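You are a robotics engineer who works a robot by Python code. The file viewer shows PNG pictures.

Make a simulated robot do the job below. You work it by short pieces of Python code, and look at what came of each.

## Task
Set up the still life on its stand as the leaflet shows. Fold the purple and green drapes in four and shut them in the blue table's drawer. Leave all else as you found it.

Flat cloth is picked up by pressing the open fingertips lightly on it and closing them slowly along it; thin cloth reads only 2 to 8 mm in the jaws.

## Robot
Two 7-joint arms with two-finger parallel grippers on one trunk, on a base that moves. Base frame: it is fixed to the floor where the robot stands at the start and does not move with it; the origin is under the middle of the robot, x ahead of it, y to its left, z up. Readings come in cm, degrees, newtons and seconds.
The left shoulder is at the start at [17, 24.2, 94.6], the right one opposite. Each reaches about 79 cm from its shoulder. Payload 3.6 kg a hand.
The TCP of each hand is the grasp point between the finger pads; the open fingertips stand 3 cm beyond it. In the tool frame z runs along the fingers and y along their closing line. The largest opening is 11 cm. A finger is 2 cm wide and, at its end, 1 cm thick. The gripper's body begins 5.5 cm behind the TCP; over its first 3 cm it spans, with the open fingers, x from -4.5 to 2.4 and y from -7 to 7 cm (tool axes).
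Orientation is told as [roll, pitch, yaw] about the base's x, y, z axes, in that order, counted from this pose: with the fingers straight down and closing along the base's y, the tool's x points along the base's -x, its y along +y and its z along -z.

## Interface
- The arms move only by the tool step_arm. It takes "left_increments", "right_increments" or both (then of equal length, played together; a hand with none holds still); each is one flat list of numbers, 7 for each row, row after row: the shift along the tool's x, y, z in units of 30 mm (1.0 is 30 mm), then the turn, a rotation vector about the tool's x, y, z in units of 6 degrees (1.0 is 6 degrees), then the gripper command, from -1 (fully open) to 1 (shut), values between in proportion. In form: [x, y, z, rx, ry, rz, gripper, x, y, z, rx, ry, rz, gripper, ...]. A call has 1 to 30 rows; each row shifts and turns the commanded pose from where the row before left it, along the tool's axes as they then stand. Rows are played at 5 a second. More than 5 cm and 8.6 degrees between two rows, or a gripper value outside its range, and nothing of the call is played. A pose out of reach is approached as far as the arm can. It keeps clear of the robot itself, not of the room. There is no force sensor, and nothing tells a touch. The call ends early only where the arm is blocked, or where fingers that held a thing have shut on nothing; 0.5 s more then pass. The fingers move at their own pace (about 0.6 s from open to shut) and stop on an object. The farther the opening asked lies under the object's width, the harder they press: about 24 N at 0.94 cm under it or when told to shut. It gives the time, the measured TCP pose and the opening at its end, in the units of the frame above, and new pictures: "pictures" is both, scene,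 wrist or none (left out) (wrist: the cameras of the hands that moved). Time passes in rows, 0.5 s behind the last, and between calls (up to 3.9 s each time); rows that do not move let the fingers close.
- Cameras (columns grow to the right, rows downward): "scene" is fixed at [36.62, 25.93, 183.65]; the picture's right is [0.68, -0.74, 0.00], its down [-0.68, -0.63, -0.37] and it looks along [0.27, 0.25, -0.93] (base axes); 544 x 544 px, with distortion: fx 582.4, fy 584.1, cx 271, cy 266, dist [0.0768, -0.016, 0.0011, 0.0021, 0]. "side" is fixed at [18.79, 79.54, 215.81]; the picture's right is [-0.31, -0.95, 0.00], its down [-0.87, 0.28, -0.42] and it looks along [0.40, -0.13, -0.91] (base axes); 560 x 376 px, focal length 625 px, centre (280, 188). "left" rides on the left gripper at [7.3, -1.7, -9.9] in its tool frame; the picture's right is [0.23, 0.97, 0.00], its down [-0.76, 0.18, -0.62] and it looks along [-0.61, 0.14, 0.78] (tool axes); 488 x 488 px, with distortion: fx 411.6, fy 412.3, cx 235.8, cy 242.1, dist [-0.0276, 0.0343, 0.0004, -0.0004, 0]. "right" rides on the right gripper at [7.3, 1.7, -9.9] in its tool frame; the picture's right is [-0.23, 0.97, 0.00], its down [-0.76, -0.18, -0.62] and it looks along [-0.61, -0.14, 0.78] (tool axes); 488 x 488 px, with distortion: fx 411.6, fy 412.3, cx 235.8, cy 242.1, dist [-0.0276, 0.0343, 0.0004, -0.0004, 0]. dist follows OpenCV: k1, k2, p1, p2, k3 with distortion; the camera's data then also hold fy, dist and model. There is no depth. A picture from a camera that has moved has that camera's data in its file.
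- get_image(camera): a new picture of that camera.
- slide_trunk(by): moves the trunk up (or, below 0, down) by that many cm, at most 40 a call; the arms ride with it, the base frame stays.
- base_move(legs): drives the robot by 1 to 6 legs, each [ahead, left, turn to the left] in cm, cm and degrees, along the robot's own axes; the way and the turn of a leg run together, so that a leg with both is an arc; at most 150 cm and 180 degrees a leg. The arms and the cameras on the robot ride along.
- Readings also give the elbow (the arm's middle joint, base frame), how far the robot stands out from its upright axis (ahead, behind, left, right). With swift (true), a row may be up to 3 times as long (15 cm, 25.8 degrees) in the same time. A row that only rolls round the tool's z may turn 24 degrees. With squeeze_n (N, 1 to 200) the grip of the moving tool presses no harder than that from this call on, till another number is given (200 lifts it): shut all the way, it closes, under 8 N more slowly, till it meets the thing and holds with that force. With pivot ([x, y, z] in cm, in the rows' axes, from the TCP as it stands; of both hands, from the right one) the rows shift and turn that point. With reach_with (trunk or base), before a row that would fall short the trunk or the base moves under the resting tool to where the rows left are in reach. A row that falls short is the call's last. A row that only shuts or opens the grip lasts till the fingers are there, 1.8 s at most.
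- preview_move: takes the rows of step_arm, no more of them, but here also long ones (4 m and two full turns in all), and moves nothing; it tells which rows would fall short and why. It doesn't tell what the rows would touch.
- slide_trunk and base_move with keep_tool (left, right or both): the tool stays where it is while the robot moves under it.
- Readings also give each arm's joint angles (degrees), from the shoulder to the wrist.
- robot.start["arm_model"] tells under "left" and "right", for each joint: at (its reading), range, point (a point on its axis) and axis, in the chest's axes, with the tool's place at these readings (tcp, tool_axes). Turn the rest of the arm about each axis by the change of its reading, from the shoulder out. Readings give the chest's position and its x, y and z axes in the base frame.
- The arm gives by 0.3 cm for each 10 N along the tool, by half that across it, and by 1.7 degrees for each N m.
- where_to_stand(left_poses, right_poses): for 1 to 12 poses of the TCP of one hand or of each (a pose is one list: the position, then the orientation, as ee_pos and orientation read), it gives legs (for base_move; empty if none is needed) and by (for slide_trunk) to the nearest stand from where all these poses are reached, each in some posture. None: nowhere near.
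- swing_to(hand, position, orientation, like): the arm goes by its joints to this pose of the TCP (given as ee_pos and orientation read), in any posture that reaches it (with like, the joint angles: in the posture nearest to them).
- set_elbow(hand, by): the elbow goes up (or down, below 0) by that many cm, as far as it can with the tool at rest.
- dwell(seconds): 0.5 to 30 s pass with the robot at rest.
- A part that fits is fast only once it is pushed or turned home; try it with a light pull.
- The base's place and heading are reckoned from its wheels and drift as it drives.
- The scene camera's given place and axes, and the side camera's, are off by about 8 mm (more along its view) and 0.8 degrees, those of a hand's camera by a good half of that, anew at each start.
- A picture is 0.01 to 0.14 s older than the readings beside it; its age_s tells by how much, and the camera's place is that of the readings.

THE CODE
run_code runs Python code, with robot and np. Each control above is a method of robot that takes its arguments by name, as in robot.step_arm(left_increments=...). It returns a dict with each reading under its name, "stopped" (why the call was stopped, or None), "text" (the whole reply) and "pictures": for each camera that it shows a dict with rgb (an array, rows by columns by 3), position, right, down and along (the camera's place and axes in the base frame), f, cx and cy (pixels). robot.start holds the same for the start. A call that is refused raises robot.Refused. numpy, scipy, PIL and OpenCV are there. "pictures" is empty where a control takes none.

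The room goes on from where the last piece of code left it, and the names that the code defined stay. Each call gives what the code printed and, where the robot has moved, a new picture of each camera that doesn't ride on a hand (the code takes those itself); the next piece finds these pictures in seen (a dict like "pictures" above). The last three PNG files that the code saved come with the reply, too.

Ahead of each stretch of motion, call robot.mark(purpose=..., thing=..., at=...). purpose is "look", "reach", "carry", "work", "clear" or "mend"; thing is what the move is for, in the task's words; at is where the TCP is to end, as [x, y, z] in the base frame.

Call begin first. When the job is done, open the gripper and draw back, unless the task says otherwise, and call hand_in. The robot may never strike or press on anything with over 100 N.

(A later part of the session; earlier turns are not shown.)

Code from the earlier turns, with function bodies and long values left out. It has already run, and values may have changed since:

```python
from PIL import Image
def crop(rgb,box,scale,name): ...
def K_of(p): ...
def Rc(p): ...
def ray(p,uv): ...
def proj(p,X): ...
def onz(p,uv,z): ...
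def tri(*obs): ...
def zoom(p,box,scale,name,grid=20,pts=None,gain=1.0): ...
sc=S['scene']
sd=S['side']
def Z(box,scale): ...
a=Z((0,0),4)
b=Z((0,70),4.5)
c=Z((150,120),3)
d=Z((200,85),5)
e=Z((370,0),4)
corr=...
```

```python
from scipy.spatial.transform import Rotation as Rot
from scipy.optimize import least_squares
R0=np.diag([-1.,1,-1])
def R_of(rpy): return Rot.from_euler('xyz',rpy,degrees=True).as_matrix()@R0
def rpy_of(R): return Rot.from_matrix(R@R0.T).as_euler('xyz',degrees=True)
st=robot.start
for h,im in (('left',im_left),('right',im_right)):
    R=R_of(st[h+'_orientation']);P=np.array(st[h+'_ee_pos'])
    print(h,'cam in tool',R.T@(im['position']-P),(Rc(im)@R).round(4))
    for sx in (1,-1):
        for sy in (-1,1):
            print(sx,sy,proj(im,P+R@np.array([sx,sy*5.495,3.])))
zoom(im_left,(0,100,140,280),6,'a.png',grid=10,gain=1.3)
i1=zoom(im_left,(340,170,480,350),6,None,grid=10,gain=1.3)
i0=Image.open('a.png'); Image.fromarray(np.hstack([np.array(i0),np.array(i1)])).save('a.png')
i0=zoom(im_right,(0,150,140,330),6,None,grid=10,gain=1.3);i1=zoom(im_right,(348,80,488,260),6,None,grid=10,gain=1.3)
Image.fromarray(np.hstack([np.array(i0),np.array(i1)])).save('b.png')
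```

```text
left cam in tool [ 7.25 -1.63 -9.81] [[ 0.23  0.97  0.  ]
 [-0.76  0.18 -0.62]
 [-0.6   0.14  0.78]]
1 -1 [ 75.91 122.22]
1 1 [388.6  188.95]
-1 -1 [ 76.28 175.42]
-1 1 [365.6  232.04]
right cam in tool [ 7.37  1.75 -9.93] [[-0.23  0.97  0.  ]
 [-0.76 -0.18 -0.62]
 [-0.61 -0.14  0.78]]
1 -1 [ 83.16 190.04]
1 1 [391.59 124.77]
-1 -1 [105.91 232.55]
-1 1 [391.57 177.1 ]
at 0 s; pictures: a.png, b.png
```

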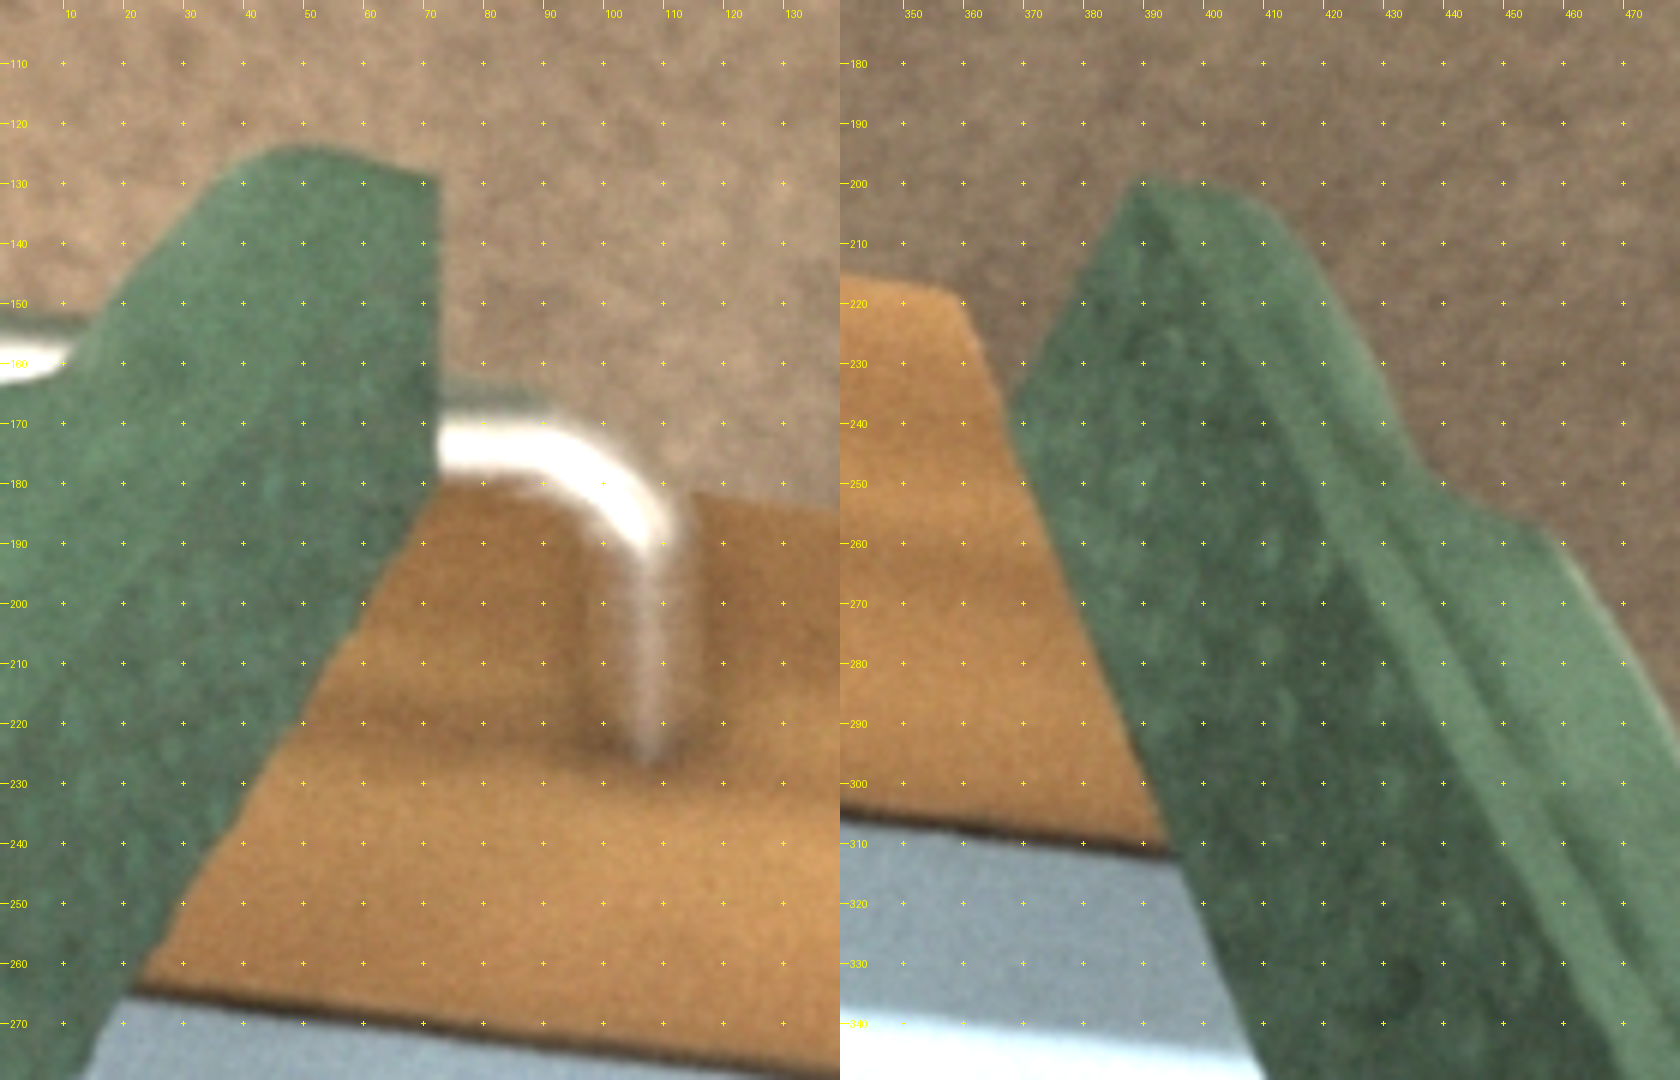

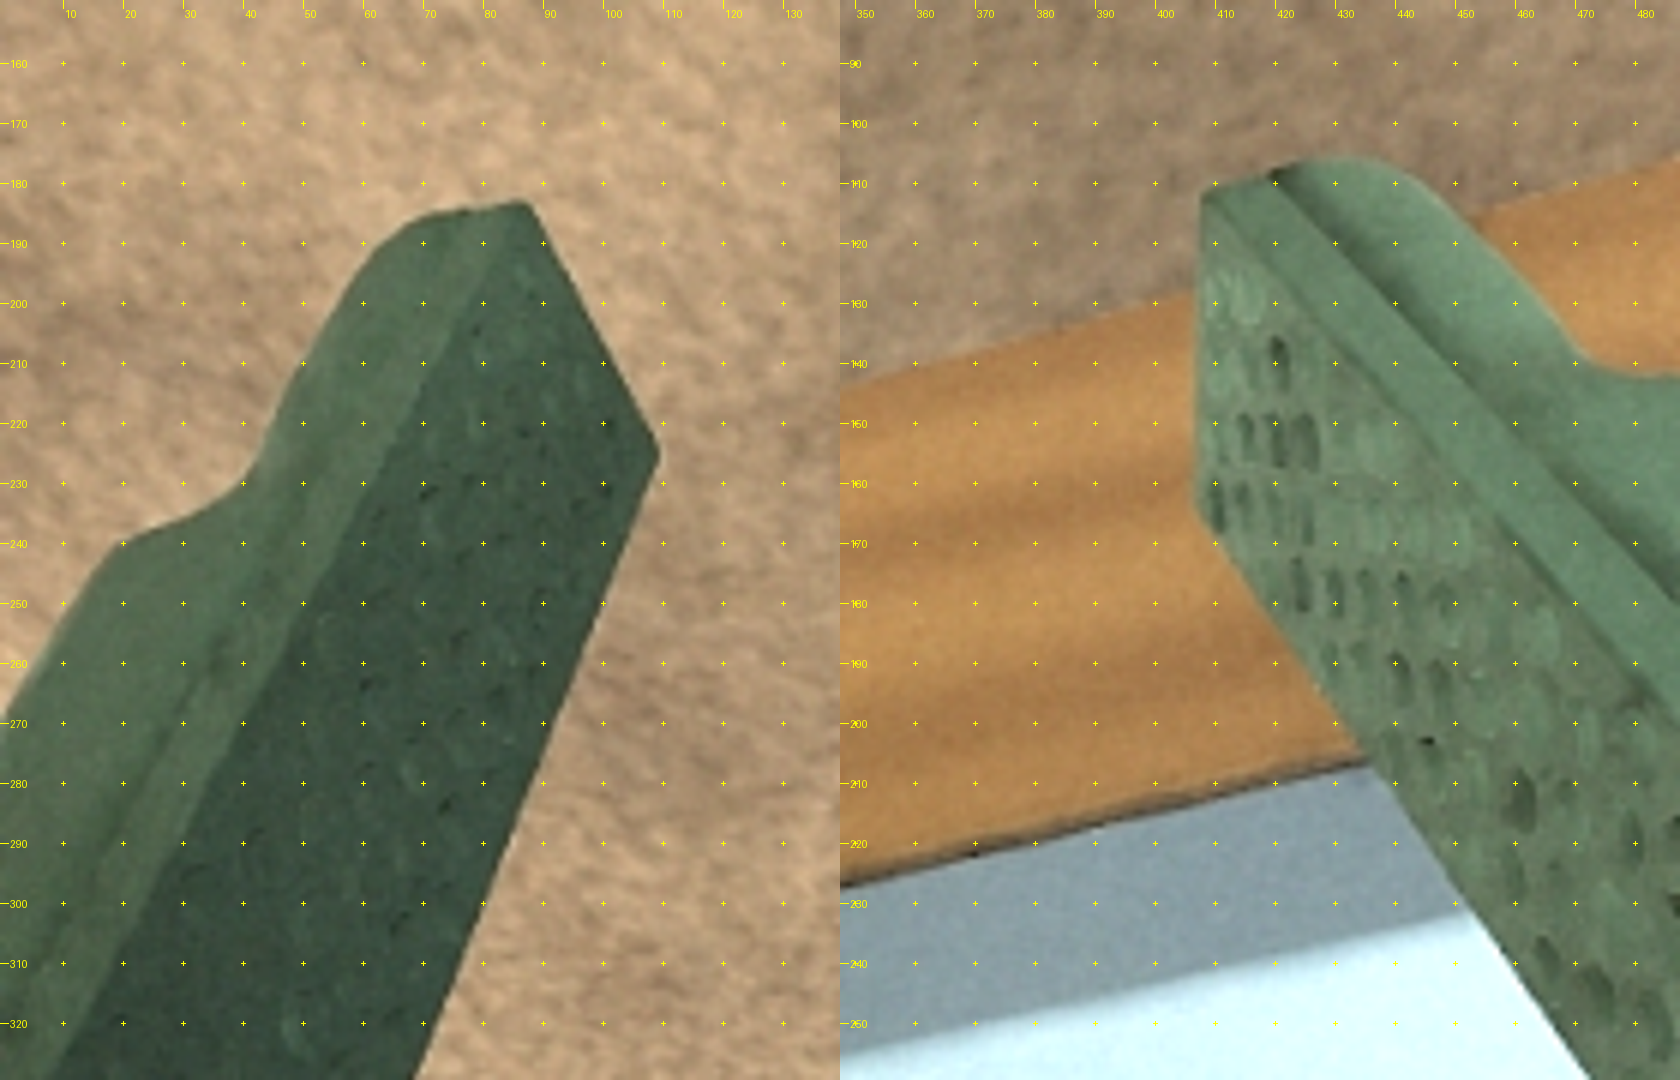

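```python
import copy
def camnom(h):
    s=-1 if h=='left' else 1
    p=np.array([7.3,1.7*s,-9.9]); hd=np.array([7.3,1.7*s,0])/np.hypot(7.3,1.7)
    al=-hd*0.622+np.array([0,0,0.783]); al/=np.linalg.norm(al)
    rt=np.array([-hd[1],hd[0],0]); dn=np.cross(al,rt)
    return p,np.array([rt,dn,al])
print(camnom('left'),camnom('right'))
def tool_from_cam(h,p):
    c,Rn=camnom(h); Rw=Rot.from_matrix(Rc(p).T).as_matrix().T
    R=Rw.T@Rn
    return np.array(p['position'])-R@c,R
VIEWS={}; OBS=[]; LEVEL={}; LINEOBS=[]; STOPS={0:np.array([0,0.])}; EXTRA=[]
CUR_STOP=0
def addview(name,kind,p,stop=None):
    v=dict(kind=kind,p=p,stop=CUR_STOP if stop is None else stop)
    if kind in('left','right'): v['P'],v['R']=tool_from_cam(kind,p)
    VIEWS[name]=v
addview('scene','scene',sc);addview('side','side',sd);addview('L0','left',im_left);addview('R0','right',im_right)
FING={'left':[((1,-1),(72.6,128.6),.7),((1,1),(388.0,199.3),.7),((-1,-1),(72.6,181),1.5),((-1,1),(366.3,240),2)],
      'right':[((1,-1),(87.3,182.6),.7),((1,1),(407.6,111.5),.7),((-1,-1),(109.4,225.3),.7),((-1,1),(406.3,164.2),1)]}
FOBS={h:[(np.array([s[0],s[1]*5.5,3.]),uv,sg) for s,uv,sg in FING[h]] for h in FING}
def rv(x): return Rot.from_rotvec(np.radians(x)).as_matrix()
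def fproj(p,C,Rm,X):
    Xc=(np.atleast_2d(X)-C)@Rm.T; x=Xc[:,0]/Xc[:,2];y=Xc[:,1]/Xc[:,2]
    k1,k2,p1,p2,k3=p.get('dist',np.zeros(5)); r2=x*x+y*y; g=1+k1*r2+k2*r2*r2
    return np.c_[p['f']*(x*g+2*p1*x*y+p2*(r2+2*x*x))+p['cx'],p.get('fy',p['f'])*(y*g+p1*(r2+2*y*y)+2*p2*x*y)+p['cy']]
PAR={}
def handcam(h,par=None):
    par=PAR if par is None else par
    c,Rn=camnom(h); d=par.get('cam_'+h,np.zeros(6))
    return c+d[:3], rv(d[3:])@Rn
def stopT(s,par=None):
    par=PAR if par is None else par
    d=par.get('stop%s'%s,np.zeros(3)); Rz=rv([0,0,d[2]]); c=np.r_[STOPS[s],0]
    return Rz, c-Rz@c+np.r_[d[:2],0]
def viewpose(name,par=None):
    par=PAR if par is None else par
    v=VIEWS[name]
    if v['kind'] in('scene','side'):
        d=par.get('cam_'+v['kind'],np.zeros(6)); return v['p']['position']+d[:3], rv(d[3:])@Rc(v['p'])
    da=par.get('arm_'+name,np.zeros(6))+par.get('armc_'+v['kind'],np.zeros(6))
    Rz,t=stopT(v['stop'],par)
    P=Rz@(v['P']+da[:3])+t; R=Rz@rv(da[3:])@v['R']
    c,Rn=handcam(v['kind'],par)
    return P+R@c, Rn@R.T
def cal(name):
    C,Rm=viewpose(name); q=dict(VIEWS[name]['p']); q.update(position=C,right=Rm[0],down=Rm[1],along=Rm[2]); return q
def getpt(n,par=None):
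    par=PAR if par is None else par
    x=par['pt_'+n]
    return np.r_[x[:2],par['lv_'+LEVEL[n]][0]] if n in LEVEL else x
def solve(verbose=True,thr=2.0):
    pri={'cam_scene':[.6,.6,.6,.5,.5,.5],'cam_side':[.6,.6,.6,.5,.5,.5],'cam_left':[.3,.3,.3,.3,.3,.3],'cam_right':[.3,.3,.3,.3,.3,.3],
         'armc_left':[.2,.2,.2,.2,.2,.2],'armc_right':[.2,.2,.2,.2,.2,.2]}
    used={o[0] for o in OBS}|{o[0] for o in LINEOBS}
    for n,v in VIEWS.items():
        if v['kind'] in('left','right') and n in used:
            pri['arm_'+n]=[.12,.12,.12,.15,.15,.15]
            if v['stop']!=0: pri['stop%s'%v['stop']]=[1.5,1.5,1.]
    keys=list(pri)
    for k in keys: PAR.setdefault(k,np.zeros(len(pri[k])))
    byp={}
    for o in OBS: byp.setdefault(o[1],[]).append(o)
    for n,os_ in byp.items():
        if n in LEVEL:
            lk='lv_'+LEVEL[n]; PAR.setdefault(lk,np.array([80.]))
            if lk not in keys and LEVEL[n]!='floor': keys.append(lk)
        if 'pt_'+n not in PAR:
            if n in LEVEL: PAR['pt_'+n]=onz(cal(os_[0][0]),os_[0][2],PAR[lk][0])
            else: PAR['pt_'+n]=tri(*[(cal(o[0]),o[2]) for o in os_])[0]
        PAR['pt_'+n]=PAR['pt_'+n][:2] if n in LEVEL else (PAR['pt_'+n] if len(PAR['pt_'+n])==3 else np.r_[PAR['pt_'+n],80.])
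        keys.append('pt_'+n)
    idx={};i=0
    for k in keys: idx[k]=slice(i,i+len(PAR[k]));i+=len(PAR[k])
    x0=np.concatenate([PAR[k] for k in keys])
    byv={}
    for o in OBS: byv.setdefault(o[0],[]).append(o)
    def f(x,rep=False):
        par=dict(PAR); par.update({k:x[s] for k,s in idx.items()}); r=[]
        pts={n:getpt(n,par) for n in byp}; vp={n:viewpose(n,par) for n in used}
        for vn,os_ in byv.items():
            e=fproj(VIEWS[vn]['p'],*vp[vn],np.array([pts[o[1]] for o in os_]))-np.array([o[2] for o in os_])
            r.append((e/np.array([o[3] for o in os_])[:,None]).ravel())
            if rep:
                print(vn,'rms',np.sqrt((e**2).mean()).round(2),[(o[1],ee.round(1).tolist()) for o,ee in zip(os_,e) if np.linalg.norm(ee)>thr])
        for vn,(n1,n2),uv,sg in LINEOBS:
            C,Rm=vp[vn]; nn=np.cross(pts[n1]-C,pts[n2]-C); nn/=np.linalg.norm(nn)
            key=(vn,uv)
            if key not in RAYC: RAYC[key]=Rc(VIEWS[vn]['p'])@ray(VIEWS[vn]['p'],uv)
            e=(RAYC[key]@Rm)@nn*VIEWS[vn]['p']['f']; r.append([e/sg])
            if rep and abs(e)>thr: print('line',vn,n1,n2,uv,round(e,1))
        for h in FOBS:
            c,Rn=handcam(h,par); e=fproj(im_left,c,Rn,np.array([o[0] for o in FOBS[h]]))-np.array([o[1] for o in FOBS[h]])
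            r.append((e/np.array([o[2] for o in FOBS[h]])[:,None]).ravel())
            if rep: print('fing',h,e.ravel().round(1))
        for k in pri: r.append(par[k]/np.array(pri[k]))
        for fn in EXTRA: r.append(np.atleast_1d(fn(pts,par)))
        return np.concatenate(r)
    res=least_squares(f,x0,loss='soft_l1',f_scale=2.5,max_nfev=30,x_scale='jac')
    PAR.update({k:res.x[s] for k,s in idx.items()})
    cov=np.linalg.pinv(res.jac.T@res.jac); global SIG; SIG={k:np.sqrt(np.diag(cov)[s]) for k,s in idx.items()}
    if verbose:
        f(res.x,True)
        for k in keys:
            if not k.startswith('pt_') and not k.startswith('arm_'): print(k,PAR[k],'+-',SIG[k])
RAYC={}
PAR['lv_floor']=np.array([0.])
def ob(v,n,uv,s=0.7): OBS.append((v,n,tuple(uv),s))
for k,(u,v) in corr.items():
    if k.startswith('cube') or k.startswith('box') or k.startswith('green'): continue
    ob('scene',k,u);ob('side',k,v)
    if k.startswith('sq') or k.startswith('cir'): LEVEL[k]='rim'
    if k.startswith('stand'): LEVEL[k]='stand'
    if k.startswith('board'): LEVEL[k]='board'
    if k.startswith('pur'): LEVEL[k]='cloth'
    if k.startswith('slot'): LEVEL[k]='slot'
    if k.startswith('st1') or k.startswith('st2'): LEVEL[k]='stick'
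ob('L0','dr_LL',(359.7,218));ob('side','dr_LL',d(773,951),1);ob('scene','dr_LL',(243.5,349.5),2)
ob('R0','dr_LR',(291,159.5));ob('side','dr_LR',e(654,822),1.5);ob('scene','dr_LR',(468,527),3)
ob('L0','handleL',(107.5,221),3);ob('scene','handleL',(319,406),1)
LEVEL['tb_FR']='table';LEVEL['tb_F2']='table'
ob('R0','tb_FR',(232,283.5))
ob('side','tb_F2',b(1169,1032),1)
for vn,uv in (('R0',(440,233.3)),('L0',(20,299.5)),('L0',(400,345.3)),('scene',c(0,437)),('scene',c(1052,1271)),('side',e(759,736)),('side',b(465,1304))):
    LINEOBS.append((vn,('tb_FR','tb_F2'),tuple(uv),1.))
EXTRA.append(lambda pts,par:(par['lv_cloth'][0]-par['lv_table'][0]-.2)/.15)
solve()
for n in sorted({o[1] for o in OBS}): print(n,getpt(n))
```

```text
(array([ 7.3, -1.7, -9.9]), array([[ 0.23,  0.97,  0.  ],
       [-0.76,  0.18, -0.62],
       [-0.61,  0.14,  0.78]])) (array([ 7.3,  1.7, -9.9]), array([[-0.23,  0.97,  0.  ],
       [-0.76, -0.18, -0.62],
       [-0.61, -0.14,  0.78]]))
scene rms 0.65 [('dr_LR', [-5.2, -0.6])]
side rms 0.22 []
L0 rms 0.68 []
R0 rms 0.23 []
fing left [ 0.   0.2  0.1 -0.6  0.1  0.9 -1.8  1.2]
fing right [-0.4 -0.9 -0.3 -0.6  0.9  0.8 -0.1  1.9]
cam_scene [ 0.12 -0.42 -0.04  0.32 -0.79  0.13] +- [0.44 0.42 0.42 0.23 0.23 0.25]
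cam_side [-0.28 -0.21 -0.13  0.67 -0.46  0.46] +- [0.5  0.52 0.53 0.21 0.23 0.26]
cam_left [ 0.11  0.08  0.39 -0.07 -0.15  0.61] +- [0.07 0.08 0.05 0.29 0.28 0.16]
cam_right [-0.33 -0.4   0.2   0.11  0.05 -0.33] +- [0.07 0.08 0.05 0.29 0.28 0.15]
armc_left [ 0.02  0.14  0.03  0.01 -0.01  0.05] +- [0.18 0.2  0.19 0.19 0.2  0.19]
armc_right [-0.   -0.06 -0.01  0.06  0.   -0.11] +- [0.18 0.2  0.19 0.19 0.2  0.2 ]
lv_stand [79.41] +- [0.56]
lv_slot [81.89] +- [0.57]
lv_rim [80.04] +- [0.53]
lv_board [78.3] +- [0.56]
lv_cloth [77.71] +- [0.44]
lv_stick [78.47] +- [0.57]
lv_table [77.52] +- [0.41]
board_BL [84.09 73.7  78.3 ]
board_BR [86.52 43.94 78.3 ]
board_FL [65.31 72.07 78.3 ]
board_FR [67.66 42.41 78.3 ]
cirB [68.86 94.3  80.04]
cirFL [59.23 99.66 80.04]
cirFR [60.09 87.63 80.04]
cyl_top [84.18 93.87 86.51]
dr_LL [54.33 46.97 64.38]
dr_LR [58.25 -5.08 63.85]
handleL [55.53 28.13 69.75]
handleR [56.53 14.38 70.25]
hex [105.83  96.51  81.48]
leaf_BL [94.26 74.69 77.87]
leaf_BR [97.2  32.87 77.84]
pink [ 83.49 108.18  78.48]
pur_BL [91.75 71.44 77.71]
pur_BR [95.49 33.48 77.71]
pur_FL [54.13 68.21 77.71]
pur_FR [57.98 30.22 77.71]
slot_L [ 75.06 109.93  81.89]
slot_R [77.21 79.75 81.89]
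sqL_1 [ 70.   109.78  80.04]
sqL_2 [ 70.48 103.17  80.04]
sqL_3 [ 63.96 102.65  80.04]
sqL_4 [ 63.52 109.28  80.04]
sqR_1 [71.38 85.37 80.04]
sqR_2 [71.79 79.43 80.04]
sqR_3 [65.91 79.02 80.04]
sqR_4 [65.51 84.91 80.04]
st1_far [103.26 104.74  78.47]
st1_near [ 85.42 103.67  78.47]
st2_far [104.54  86.73  78.47]
st2_near [86.52 85.49 78.47]
stand_BL [ 77.43 114.    79.41]
stand_BR [80.07 76.01 79.41]
stand_FL [ 53.62 112.12  79.41]
stand_FR [56.31 74.3  79.41]
tb_F2 [52.17 71.99 77.52]
tb_FR [ 58.1  -10.07  77.52]
at 0 s; pictures: none, as the robot has not moved
```

```python
LAST={}
def upd(r,show=True):
    for k,v in r.items():
        if k not in('pictures','text'): LAST[k]=v
    if show: print(r['text'])
    return r
upd(robot.start,False)
robot.mark(purpose='reach',thing='backdrop board',at=[87,59,82])
r=upd(robot.slide_trunk(by=25))
```

```text
clock: 3.7
left_ee_pos: [45.35, 34.17, 107.5]
left_orientation: [-0.4, 0.0, 0.0]
left_width: 10.99
left_joint angles: [110.4, 65.4, -93.8, 107.3, 137.2, -117.5, 81.7]
left_elbow: [22.09, 51.28, 123.28]
right_ee_pos: [48.58, -7.14, 110.28]
right_orientation: [0.0, -0.2, 0.0]
right_width: 10.99
right_joint angles: [119.2, 21.2, -102.0, 91.9, -102.6, 103.4, -144.5]
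right_elbow: [34.99, -32.78, 130.51]
trunk travel left (down, up): [-31.8, 44.5]
robot x, y, heading: [0.23, 0.09, 0.1]
stands out: [54.0, 27.0, 58.0, 39.0]
chest position: [4.91, 0.0, 120.27]
chest axes: [[0.9909, 0.0, -0.1343], [0.0, 1.0, -0.0001], [0.1343, 0.0001, 0.9909]]
at 4 s; pictures: scene, side
```

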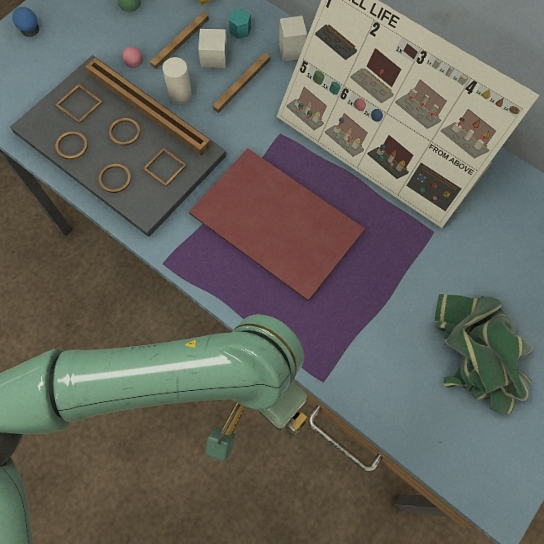

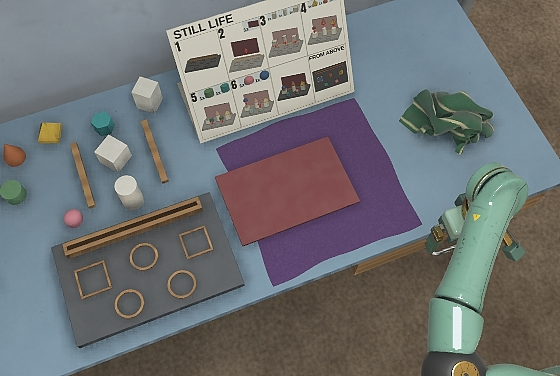

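```python
def snap(cam,name=None):
    p=robot.get_image(camera=cam)['pictures'][cam]
    if name: addview(name,cam,p)
    return p
L1=snap('left','L1');R1=snap('right','R1')
zoom(L1,(0,0,488,400),2.5,'a.png',gain=1.1)
zoom(R1,(0,0,488,400),2.5,'b.png',gain=1.1)
```

```text
at 4 s; pictures: a.png, b.png
```

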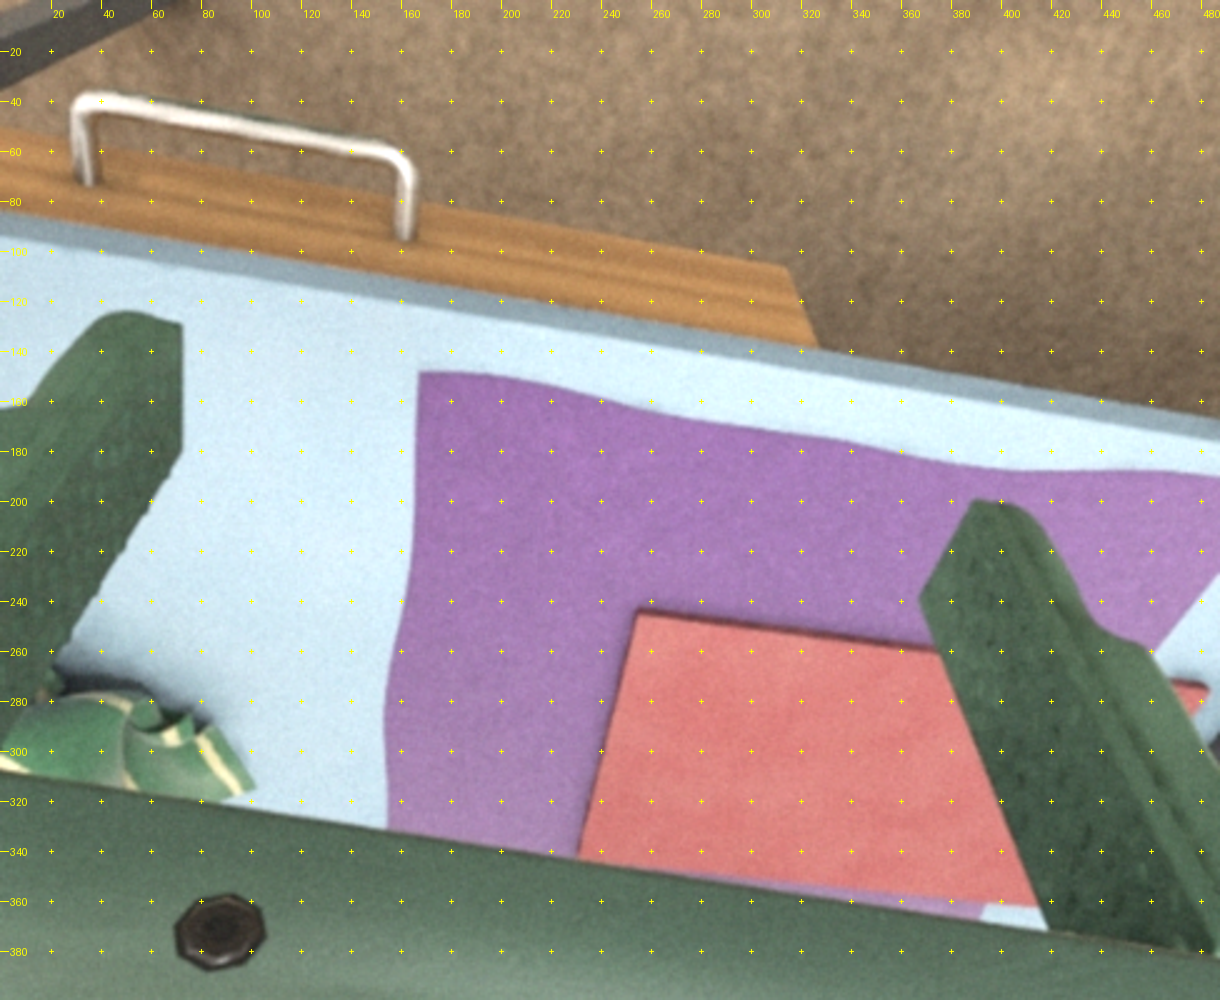

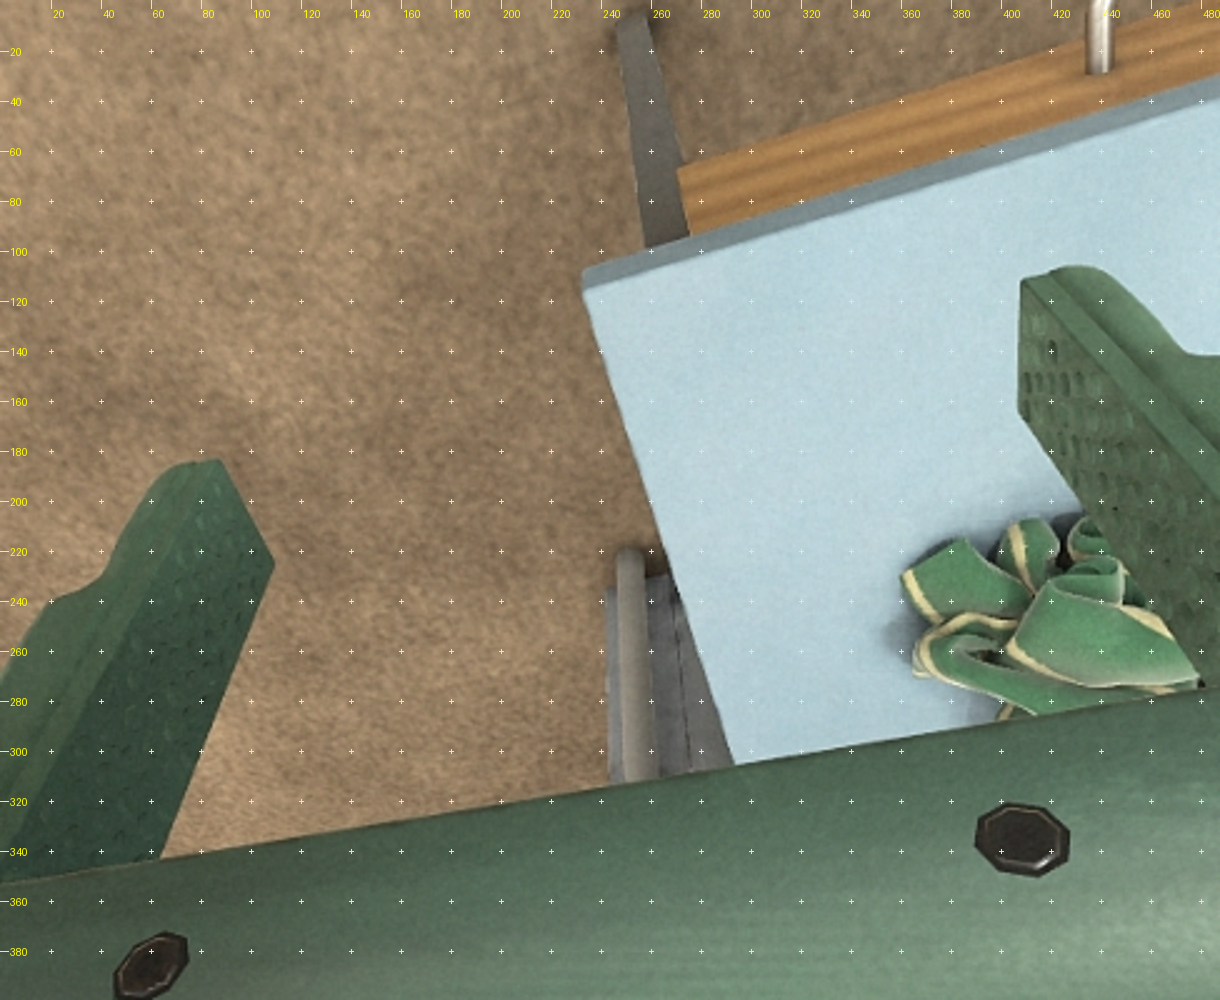

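```python
g=Z((0,0),2.5)
ob('L1','pur_FR',g(419,372));ob('L1','board_FR',g(637,614));ob('L1','board_FL',g(1209,688),1.2);ob('L1','dr_LL',g(787,267));
ob('L1','handleL',g(405,236),1.5);ob('L1','handleR',g(87,181),1.5)
ob('R1','tb_FR',g(583,292));ob('R1','dr_LR',g(677,170));ob('R1','handleR',g(1100,66),1.5)
ob('scene','handleR',(380,454.5),1)
for vn,uv in (('R1',g(1219,98)),('L1',g(0,236)),('L1',g(1219,442))): LINEOBS.append((vn,('tb_FR','tb_F2'),tuple(uv),1.))
OBS[:]=[o for o in OBS if not(o[0]=='scene' and o[1]=='dr_LR')]
FOBS['left'][3]=(FOBS['left'][3][0],(367,239.5),.7);FOBS['left'][2]=(FOBS['left'][2][0],(72.3,180.5),.8)
solve()
for n in sorted({o[1] for o in OBS}): print(n,getpt(n))

# ---- kinematics
AM=robot.start['arm_model']
def fk(h,q,all_=False):
    m=AM[h]; R=np.eye(3);t=np.zeros(3);pts=[];axs=[]
    for i in range(7):
        a=np.array(m['axis'][i]);a/=np.linalg.norm(a);p=np.array(m['point'][i])
        pts.append(R@p+t);axs.append(R@a)
        Ri=rv(a*(q[i]-m['at'][i])); t=R@(p-Ri@p)+t; R=R@Ri
    P=R@np.array(m['tcp'])+t; Rt=R@np.array(m['tool_axes']).T
    return (P,Rt,np.array(pts),np.array(axs)) if all_ else (P,Rt)
def chest(): return np.array(LAST['chest position']),np.array(LAST['chest axes']).T
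C,Rch=chest()
for h in('left','right'):
    P,Rt,pts,_=fk(h,LAST[h+'_joint angles'],True); print(C+Rch@P,rpy_of(Rch@Rt),LAST[h+'_ee_pos']); print(C+pts@Rch.T)
```

```text
scene rms 0.25 []
side rms 0.19 []
L0 rms 0.19 []
R0 rms 0.27 []
L1 rms 0.33 []
R1 rms 0.5 []
fing left [-0.  -0.3  0.9 -1.6  0.4  1.  -1.8  0.9]
fing right [-0.5 -0.8 -0.2 -0.6  0.9  0.8 -0.1  1.8]
cam_scene [ 0.14 -0.44  0.21  0.42 -0.91 -0.01] +- [0.42 0.39 0.38 0.22 0.22 0.2 ]
cam_side [-0.24 -0.21 -0.12  0.62 -0.56  0.31] +- [0.48 0.51 0.51 0.2  0.2  0.21]
cam_left [ 0.09  0.03  0.42  0.05 -0.26  0.48] +- [0.06 0.07 0.05 0.25 0.25 0.14]
cam_right [-0.31 -0.4   0.21  0.18  0.02 -0.35] +- [0.06 0.07 0.05 0.26 0.25 0.14]
armc_left [ 0.02  0.07  0.03  0.06 -0.02  0.12] +- [0.18 0.18 0.18 0.18 0.19 0.18]
armc_right [-0.01 -0.   -0.04  0.08 -0.03 -0.11] +- [0.18 0.19 0.18 0.19 0.19 0.19]
lv_stand [79.36] +- [0.41]
lv_slot [81.85] +- [0.45]
lv_rim [80.] +- [0.37]
lv_board [78.21] +- [0.32]
lv_cloth [77.71] +- [0.29]
lv_stick [78.4] +- [0.43]
lv_table [77.52] +- [0.26]
board_BL [84.29 73.41 78.21]
board_BR [86.65 43.59 78.21]
board_FL [65.43 71.84 78.21]
board_FR [67.78 42.07 78.21]
cirB [69.07 94.06 80.  ]
cirFL [59.44 99.45 80.  ]
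cirFR [60.27 87.41 80.  ]
cyl_top [84.4  93.58 86.48]
dr_LL [54.27 46.76 64.65]
dr_LR [57.96 -4.97 64.36]
handleL [55.56 27.92 69.72]
handleR [56.51 13.97 69.87]
hex [106.09  96.17  81.41]
leaf_BL [94.46 74.36 77.82]
leaf_BR [97.33 32.47 77.77]
pink [ 83.76 107.91  78.41]
pur_BL [91.9  71.11 77.71]
pur_BR [95.57 33.09 77.71]
pur_FL [54.25 67.99 77.71]
pur_FR [58.01 30.   77.71]
slot_L [ 75.31 109.68  81.85]
slot_R [77.39 79.48 81.85]
sqL_1 [ 70.25 109.54  80.  ]
sqL_2 [ 70.71 102.92  80.  ]
sqL_3 [ 64.19 102.42  80.  ]
sqL_4 [ 63.76 109.05  80.  ]
sqR_1 [71.56 85.12 80.  ]
sqR_2 [71.96 79.17 80.  ]
sqR_3 [66.07 78.78 80.  ]
sqR_4 [65.69 84.67 80.  ]
st1_far [103.53 104.4   78.4 ]
st1_near [ 85.68 103.39  78.4 ]
st2_far [104.78  86.38  78.4 ]
st2_near [86.73 85.2  78.4 ]
stand_BL [ 77.69 113.73  79.36]
stand_BR [80.25 75.72 79.36]
stand_FL [ 53.86 111.93  79.36]
stand_FR [56.45 74.09 79.36]
tb_F2 [52.34 71.79 77.52]
tb_FR [58.03 -9.96 77.52]
[ 45.28  34.13 107.58] [-0.46 -0.03  0.07] [45.35, 34.17, 107.5]
[[  6.81  17.36 120.02]
 [  6.81  24.16 120.02]
 [ 10.61  32.67 120.88]
 [ 22.1   51.32 123.27]
 [ 30.82  47.35 124.58]
 [ 45.27  34.28 126.58]
 [ 45.27  34.23 121.08]]
[ 48.52  -7.17 110.33] [ 0.01 -0.18 -0.01] [48.58, -7.14, 110.28]
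[[  6.81 -17.38 120.01]
 [  6.81 -24.18 120.01]
 [ 14.93 -27.57 123.21]
 [ 35.05 -32.8  130.5 ]
 [ 41.09 -25.26 130.8 ]
 [ 48.46  -7.18 129.33]
 [ 48.48  -7.18 123.83]]
at 4 s; pictures: none, as the robot has not moved
```

```python
def base_to(x,y,hd,show=True,**kw):
    global CUR_STOP
    x0,y0,h0=LAST['robot x, y, heading']; dh=hd-h0
    dvec=rv([0,0,-(h0+dh/2)])@np.array([x-x0,y-y0,0])
    r=upd(robot.base_move(legs=[[float(dvec[0]),float(dvec[1]),float(dh)]],**kw),show)
    CUR_STOP=max(STOPS)+1; STOPS[CUR_STOP]=np.array(LAST['robot x, y, heading'][:2])
    return r
robot.mark(purpose='reach',thing='backdrop board',at=[87,59,82])
r=base_to(25,74,4.2)
L2=snap('left','L2');R2=snap('right','R2')
zoom(L2,(0,0,488,400),2.5,'a.png',gain=1.0)
zoom(R2,(0,0,488,400),2.5,'b.png',gain=1.0)
```

```text
clock: 8.1
left_ee_pos: [68.59, 109.51, 107.56]
left_orientation: [-0.4, 0.0, 2.8]
left_width: 10.99
left_joint angles: [110.5, 65.4, -93.8, 107.3, 137.2, -117.6, 81.7]
left_elbow: [44.49, 125.5, 123.29]
right_ee_pos: [73.87, 68.4, 110.37]
right_orientation: [-0.1, -0.2, 2.8]
right_width: 10.99
right_joint angles: [119.3, 21.2, -102.0, 91.8, -102.6, 103.5, -144.6]
right_elbow: [61.6, 42.11, 130.61]
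trunk travel left (down, up): [-31.6, 44.7]
robot x, y, heading: [24.99, 73.38, 2.9]
stands out: [54.0, 30.0, 58.0, 39.0]
chest position: [29.88, 73.43, 120.26]
chest axes: [[0.9898, 0.0485, -0.1341], [-0.049, 0.9988, -0.0005], [0.134, 0.007, 0.991]]
at 8 s; pictures: scene, side, a.png, b.png
```

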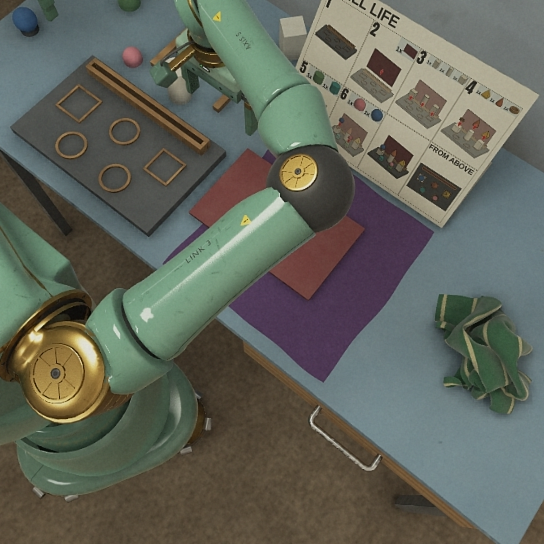

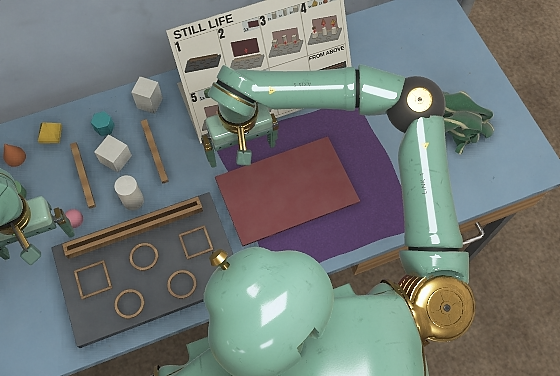

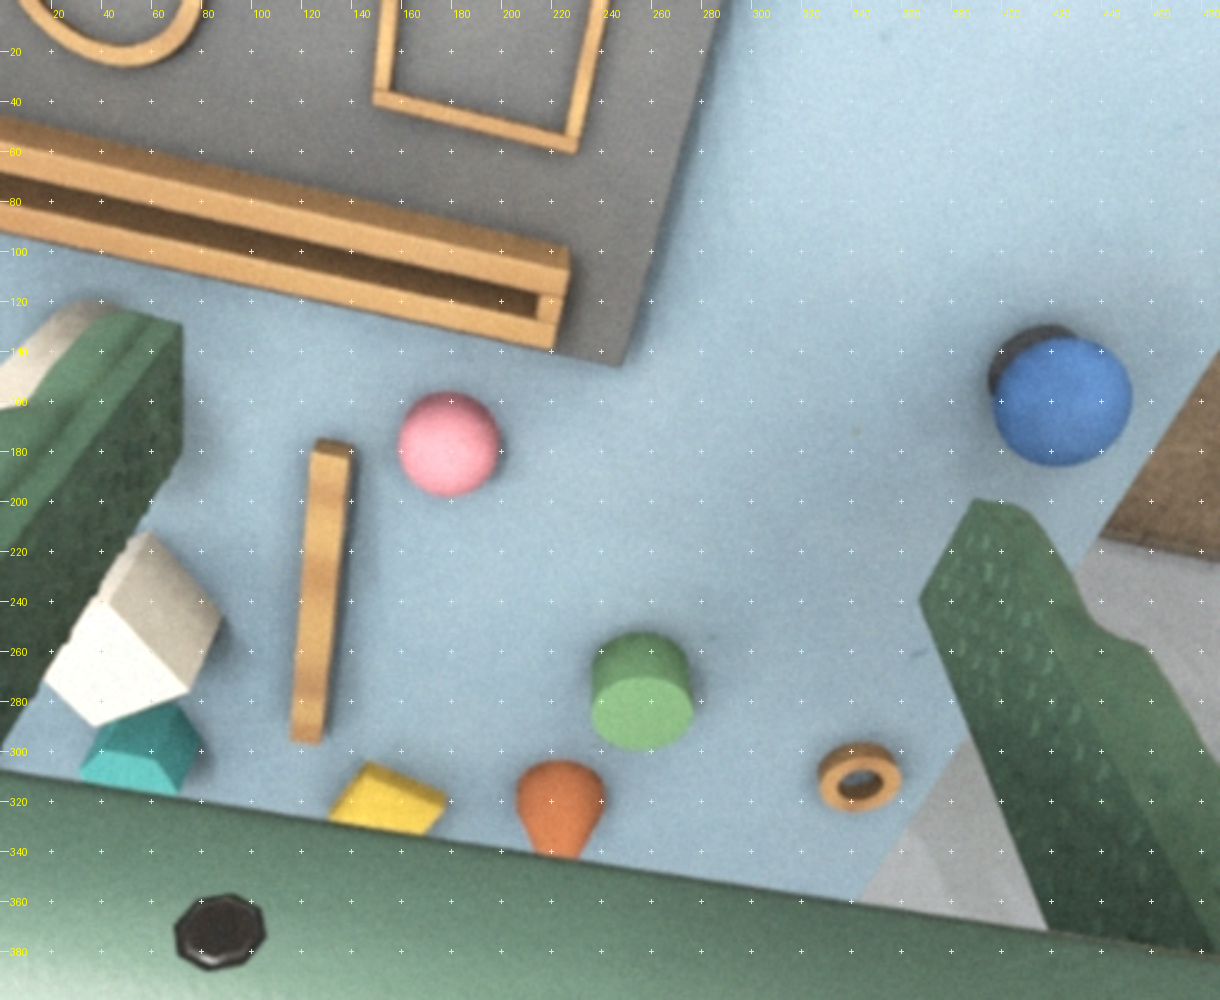

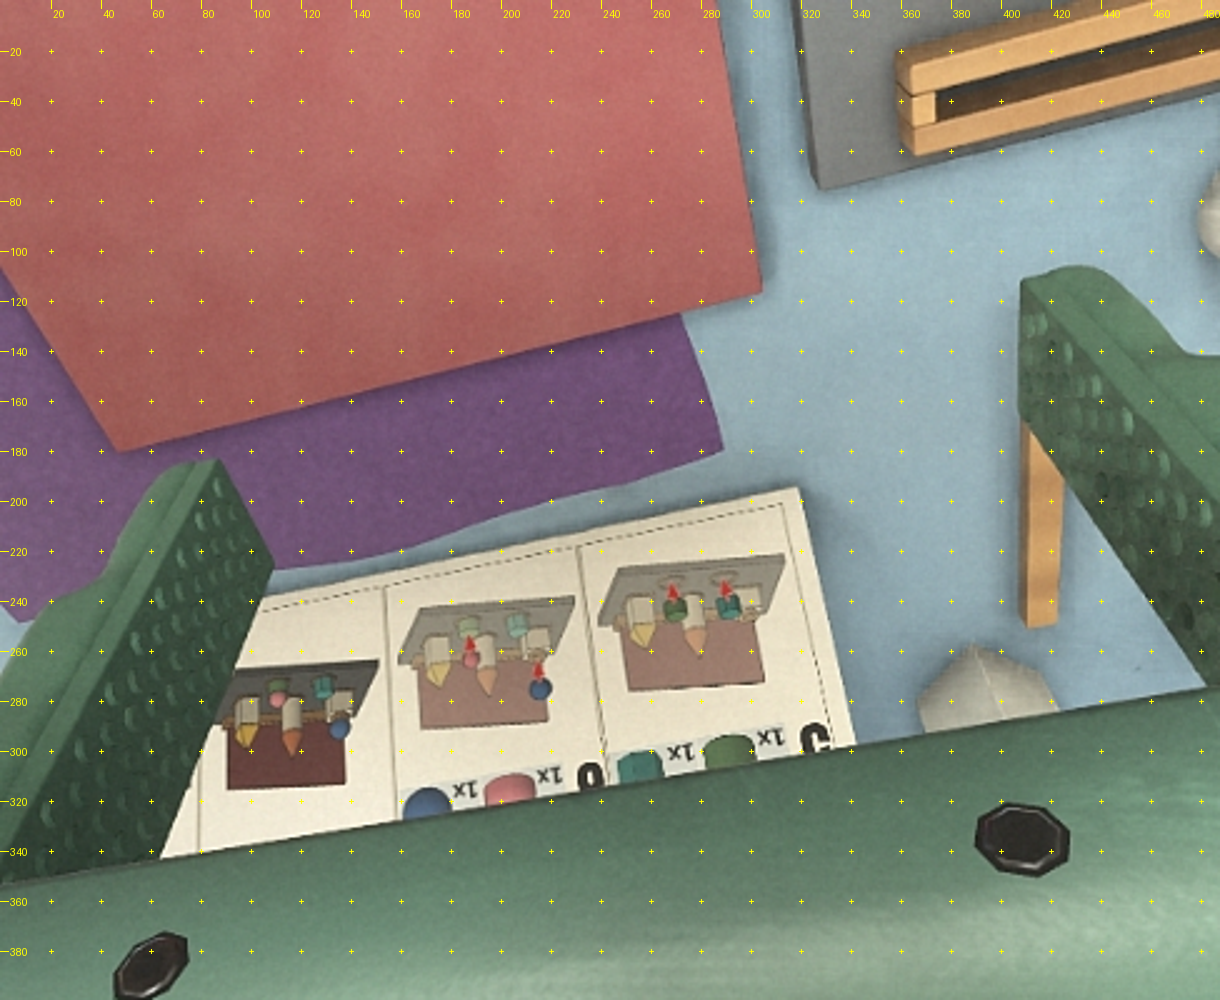

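```python
im=zoom(R2,(70,185,350,345),5,None,grid=0).rotate(180); im.save('a.png')
zoom(L2,(100,80,470,360),3.6,'b.png')
ob('L2','stand_BL',g(621,367));ob('L2','sqL_1',g(571,146));ob('L2','sqL_2',g(383,97));ob('L2','pink',g(449,443),1.5)
ob('R2','board_BR',g(117,452));ob('R2','board_BL',g(763,292));ob('R2','pur_BL',g(724,449));ob('R2','pur_BR',g(19,623));ob('R2','stand_BR',g(819,190));ob('R2','leaf_BL',g(798,487))
LEVEL['rail_BL']='slot';LEVEL['rail_FL']='slot';LEVEL['rail_BR']='slot';LEVEL['rail_FR']='slot'
ob('L2','rail_BL',g(556,349));ob('L2','rail_FL',g(570,271));ob('R2','rail_BR',g(914,156));ob('R2','rail_FR',g(910,67))
ob('side','rail_BL',b(281,785),1);ob('side','rail_FL',b(296,834),1);ob('side','rail_BR',b(891,569),1);ob('side','rail_FR',b(910,616),1)
ob('scene','rail_BL',a(383,230),1);ob('scene','rail_FL',a(343,265),1);ob('scene','rail_BR',a(840,563),1);ob('scene','rail_FR',a(803,602),1)
solve()
for n in sorted({o[1] for o in OBS}): print(n,getpt(n))
```

```text
scene rms 0.26 []
side rms 0.26 []
L0 rms 0.22 []
R0 rms 0.24 []
L1 rms 0.33 []
R1 rms 0.53 []
L2 rms 0.2 []
R2 rms 0.13 []
fing left [-0.  -0.3  0.9 -1.6  0.4  1.1 -1.8  0.8]
fing right [-0.5 -0.8 -0.2 -0.6  0.9  0.8 -0.1  1.9]
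cam_scene [ 0.1  -0.33  0.32  0.45 -0.96 -0.05] +- [0.4  0.37 0.37 0.2  0.21 0.19]
cam_side [-0.29 -0.17 -0.15  0.58 -0.58  0.26] +- [0.47 0.49 0.47 0.2  0.2  0.2 ]
cam_left [ 0.09  0.02  0.42  0.08 -0.29  0.46] +- [0.06 0.07 0.05 0.25 0.25 0.14]
cam_right [-0.32 -0.41  0.21  0.12 -0.   -0.35] +- [0.06 0.07 0.04 0.24 0.23 0.14]
armc_left [-0.    0.1   0.11  0.09 -0.03  0.11] +- [0.17 0.17 0.17 0.18 0.19 0.18]
armc_right [ 0.03 -0.04 -0.13  0.1  -0.01 -0.11] +- [0.17 0.18 0.17 0.18 0.19 0.18]
stop1 [-0.07 -0.5   0.44] +- [0.3  0.4  0.26]
lv_stand [79.57] +- [0.36]
lv_slot [81.96] +- [0.34]
lv_rim [80.15] +- [0.31]
lv_board [78.45] +- [0.28]
lv_cloth [77.78] +- [0.26]
lv_stick [78.55] +- [0.39]
lv_table [77.59] +- [0.24]
board_BL [84.27 73.37 78.45]
board_BR [86.51 43.5  78.45]
board_FL [65.37 71.79 78.45]
board_FR [67.68 42.07 78.45]
cirB [69.06 94.01 80.15]
cirFL [59.44 99.4  80.15]
cirFR [60.26 87.38 80.15]
cyl_top [84.37 93.52 86.63]
dr_LL [54.25 46.8  64.74]
dr_LR [57.88 -4.97 64.5 ]
handleL [55.53 27.95 69.79]
handleR [56.49 13.97 69.85]
hex [106.06  96.09  81.56]
leaf_BL [94.43 74.32 77.98]
leaf_BR [97.26 32.45 77.91]
pink [ 83.73 107.83  78.56]
pur_BL [91.87 71.06 77.78]
pur_BR [95.56 33.08 77.78]
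pur_FL [54.24 68.   77.78]
pur_FR [57.99 30.02 77.78]
rail_BL [ 76.72 110.68  81.96]
rail_BR [78.8  78.63 81.96]
rail_FL [ 73.8  110.37  81.96]
rail_FR [75.9  78.45 81.96]
slot_L [ 75.32 109.62  81.96]
slot_R [77.38 79.45 81.96]
sqL_1 [ 70.27 109.37  80.15]
sqL_2 [ 70.66 102.94  80.15]
sqL_3 [ 64.19 102.37  80.15]
sqL_4 [ 63.77 108.99  80.15]
sqR_1 [71.54 85.08 80.15]
sqR_2 [71.93 79.13 80.15]
sqR_3 [66.05 78.75 80.15]
sqR_4 [65.67 84.64 80.15]
st1_far [103.51 104.31  78.55]
st1_near [ 85.67 103.31  78.55]
st2_far [104.74  86.31  78.55]
st2_near [86.7  85.15 78.55]
stand_BL [ 77.73 113.58  79.57]
stand_BR [80.18 75.67 79.57]
stand_FL [ 53.87 111.84  79.57]
stand_FR [56.42 74.07 79.57]
tb_F2 [52.36 71.78 77.59]
tb_FR [57.96 -9.95 77.59]
at 8 s; pictures: a.png, b.png
```

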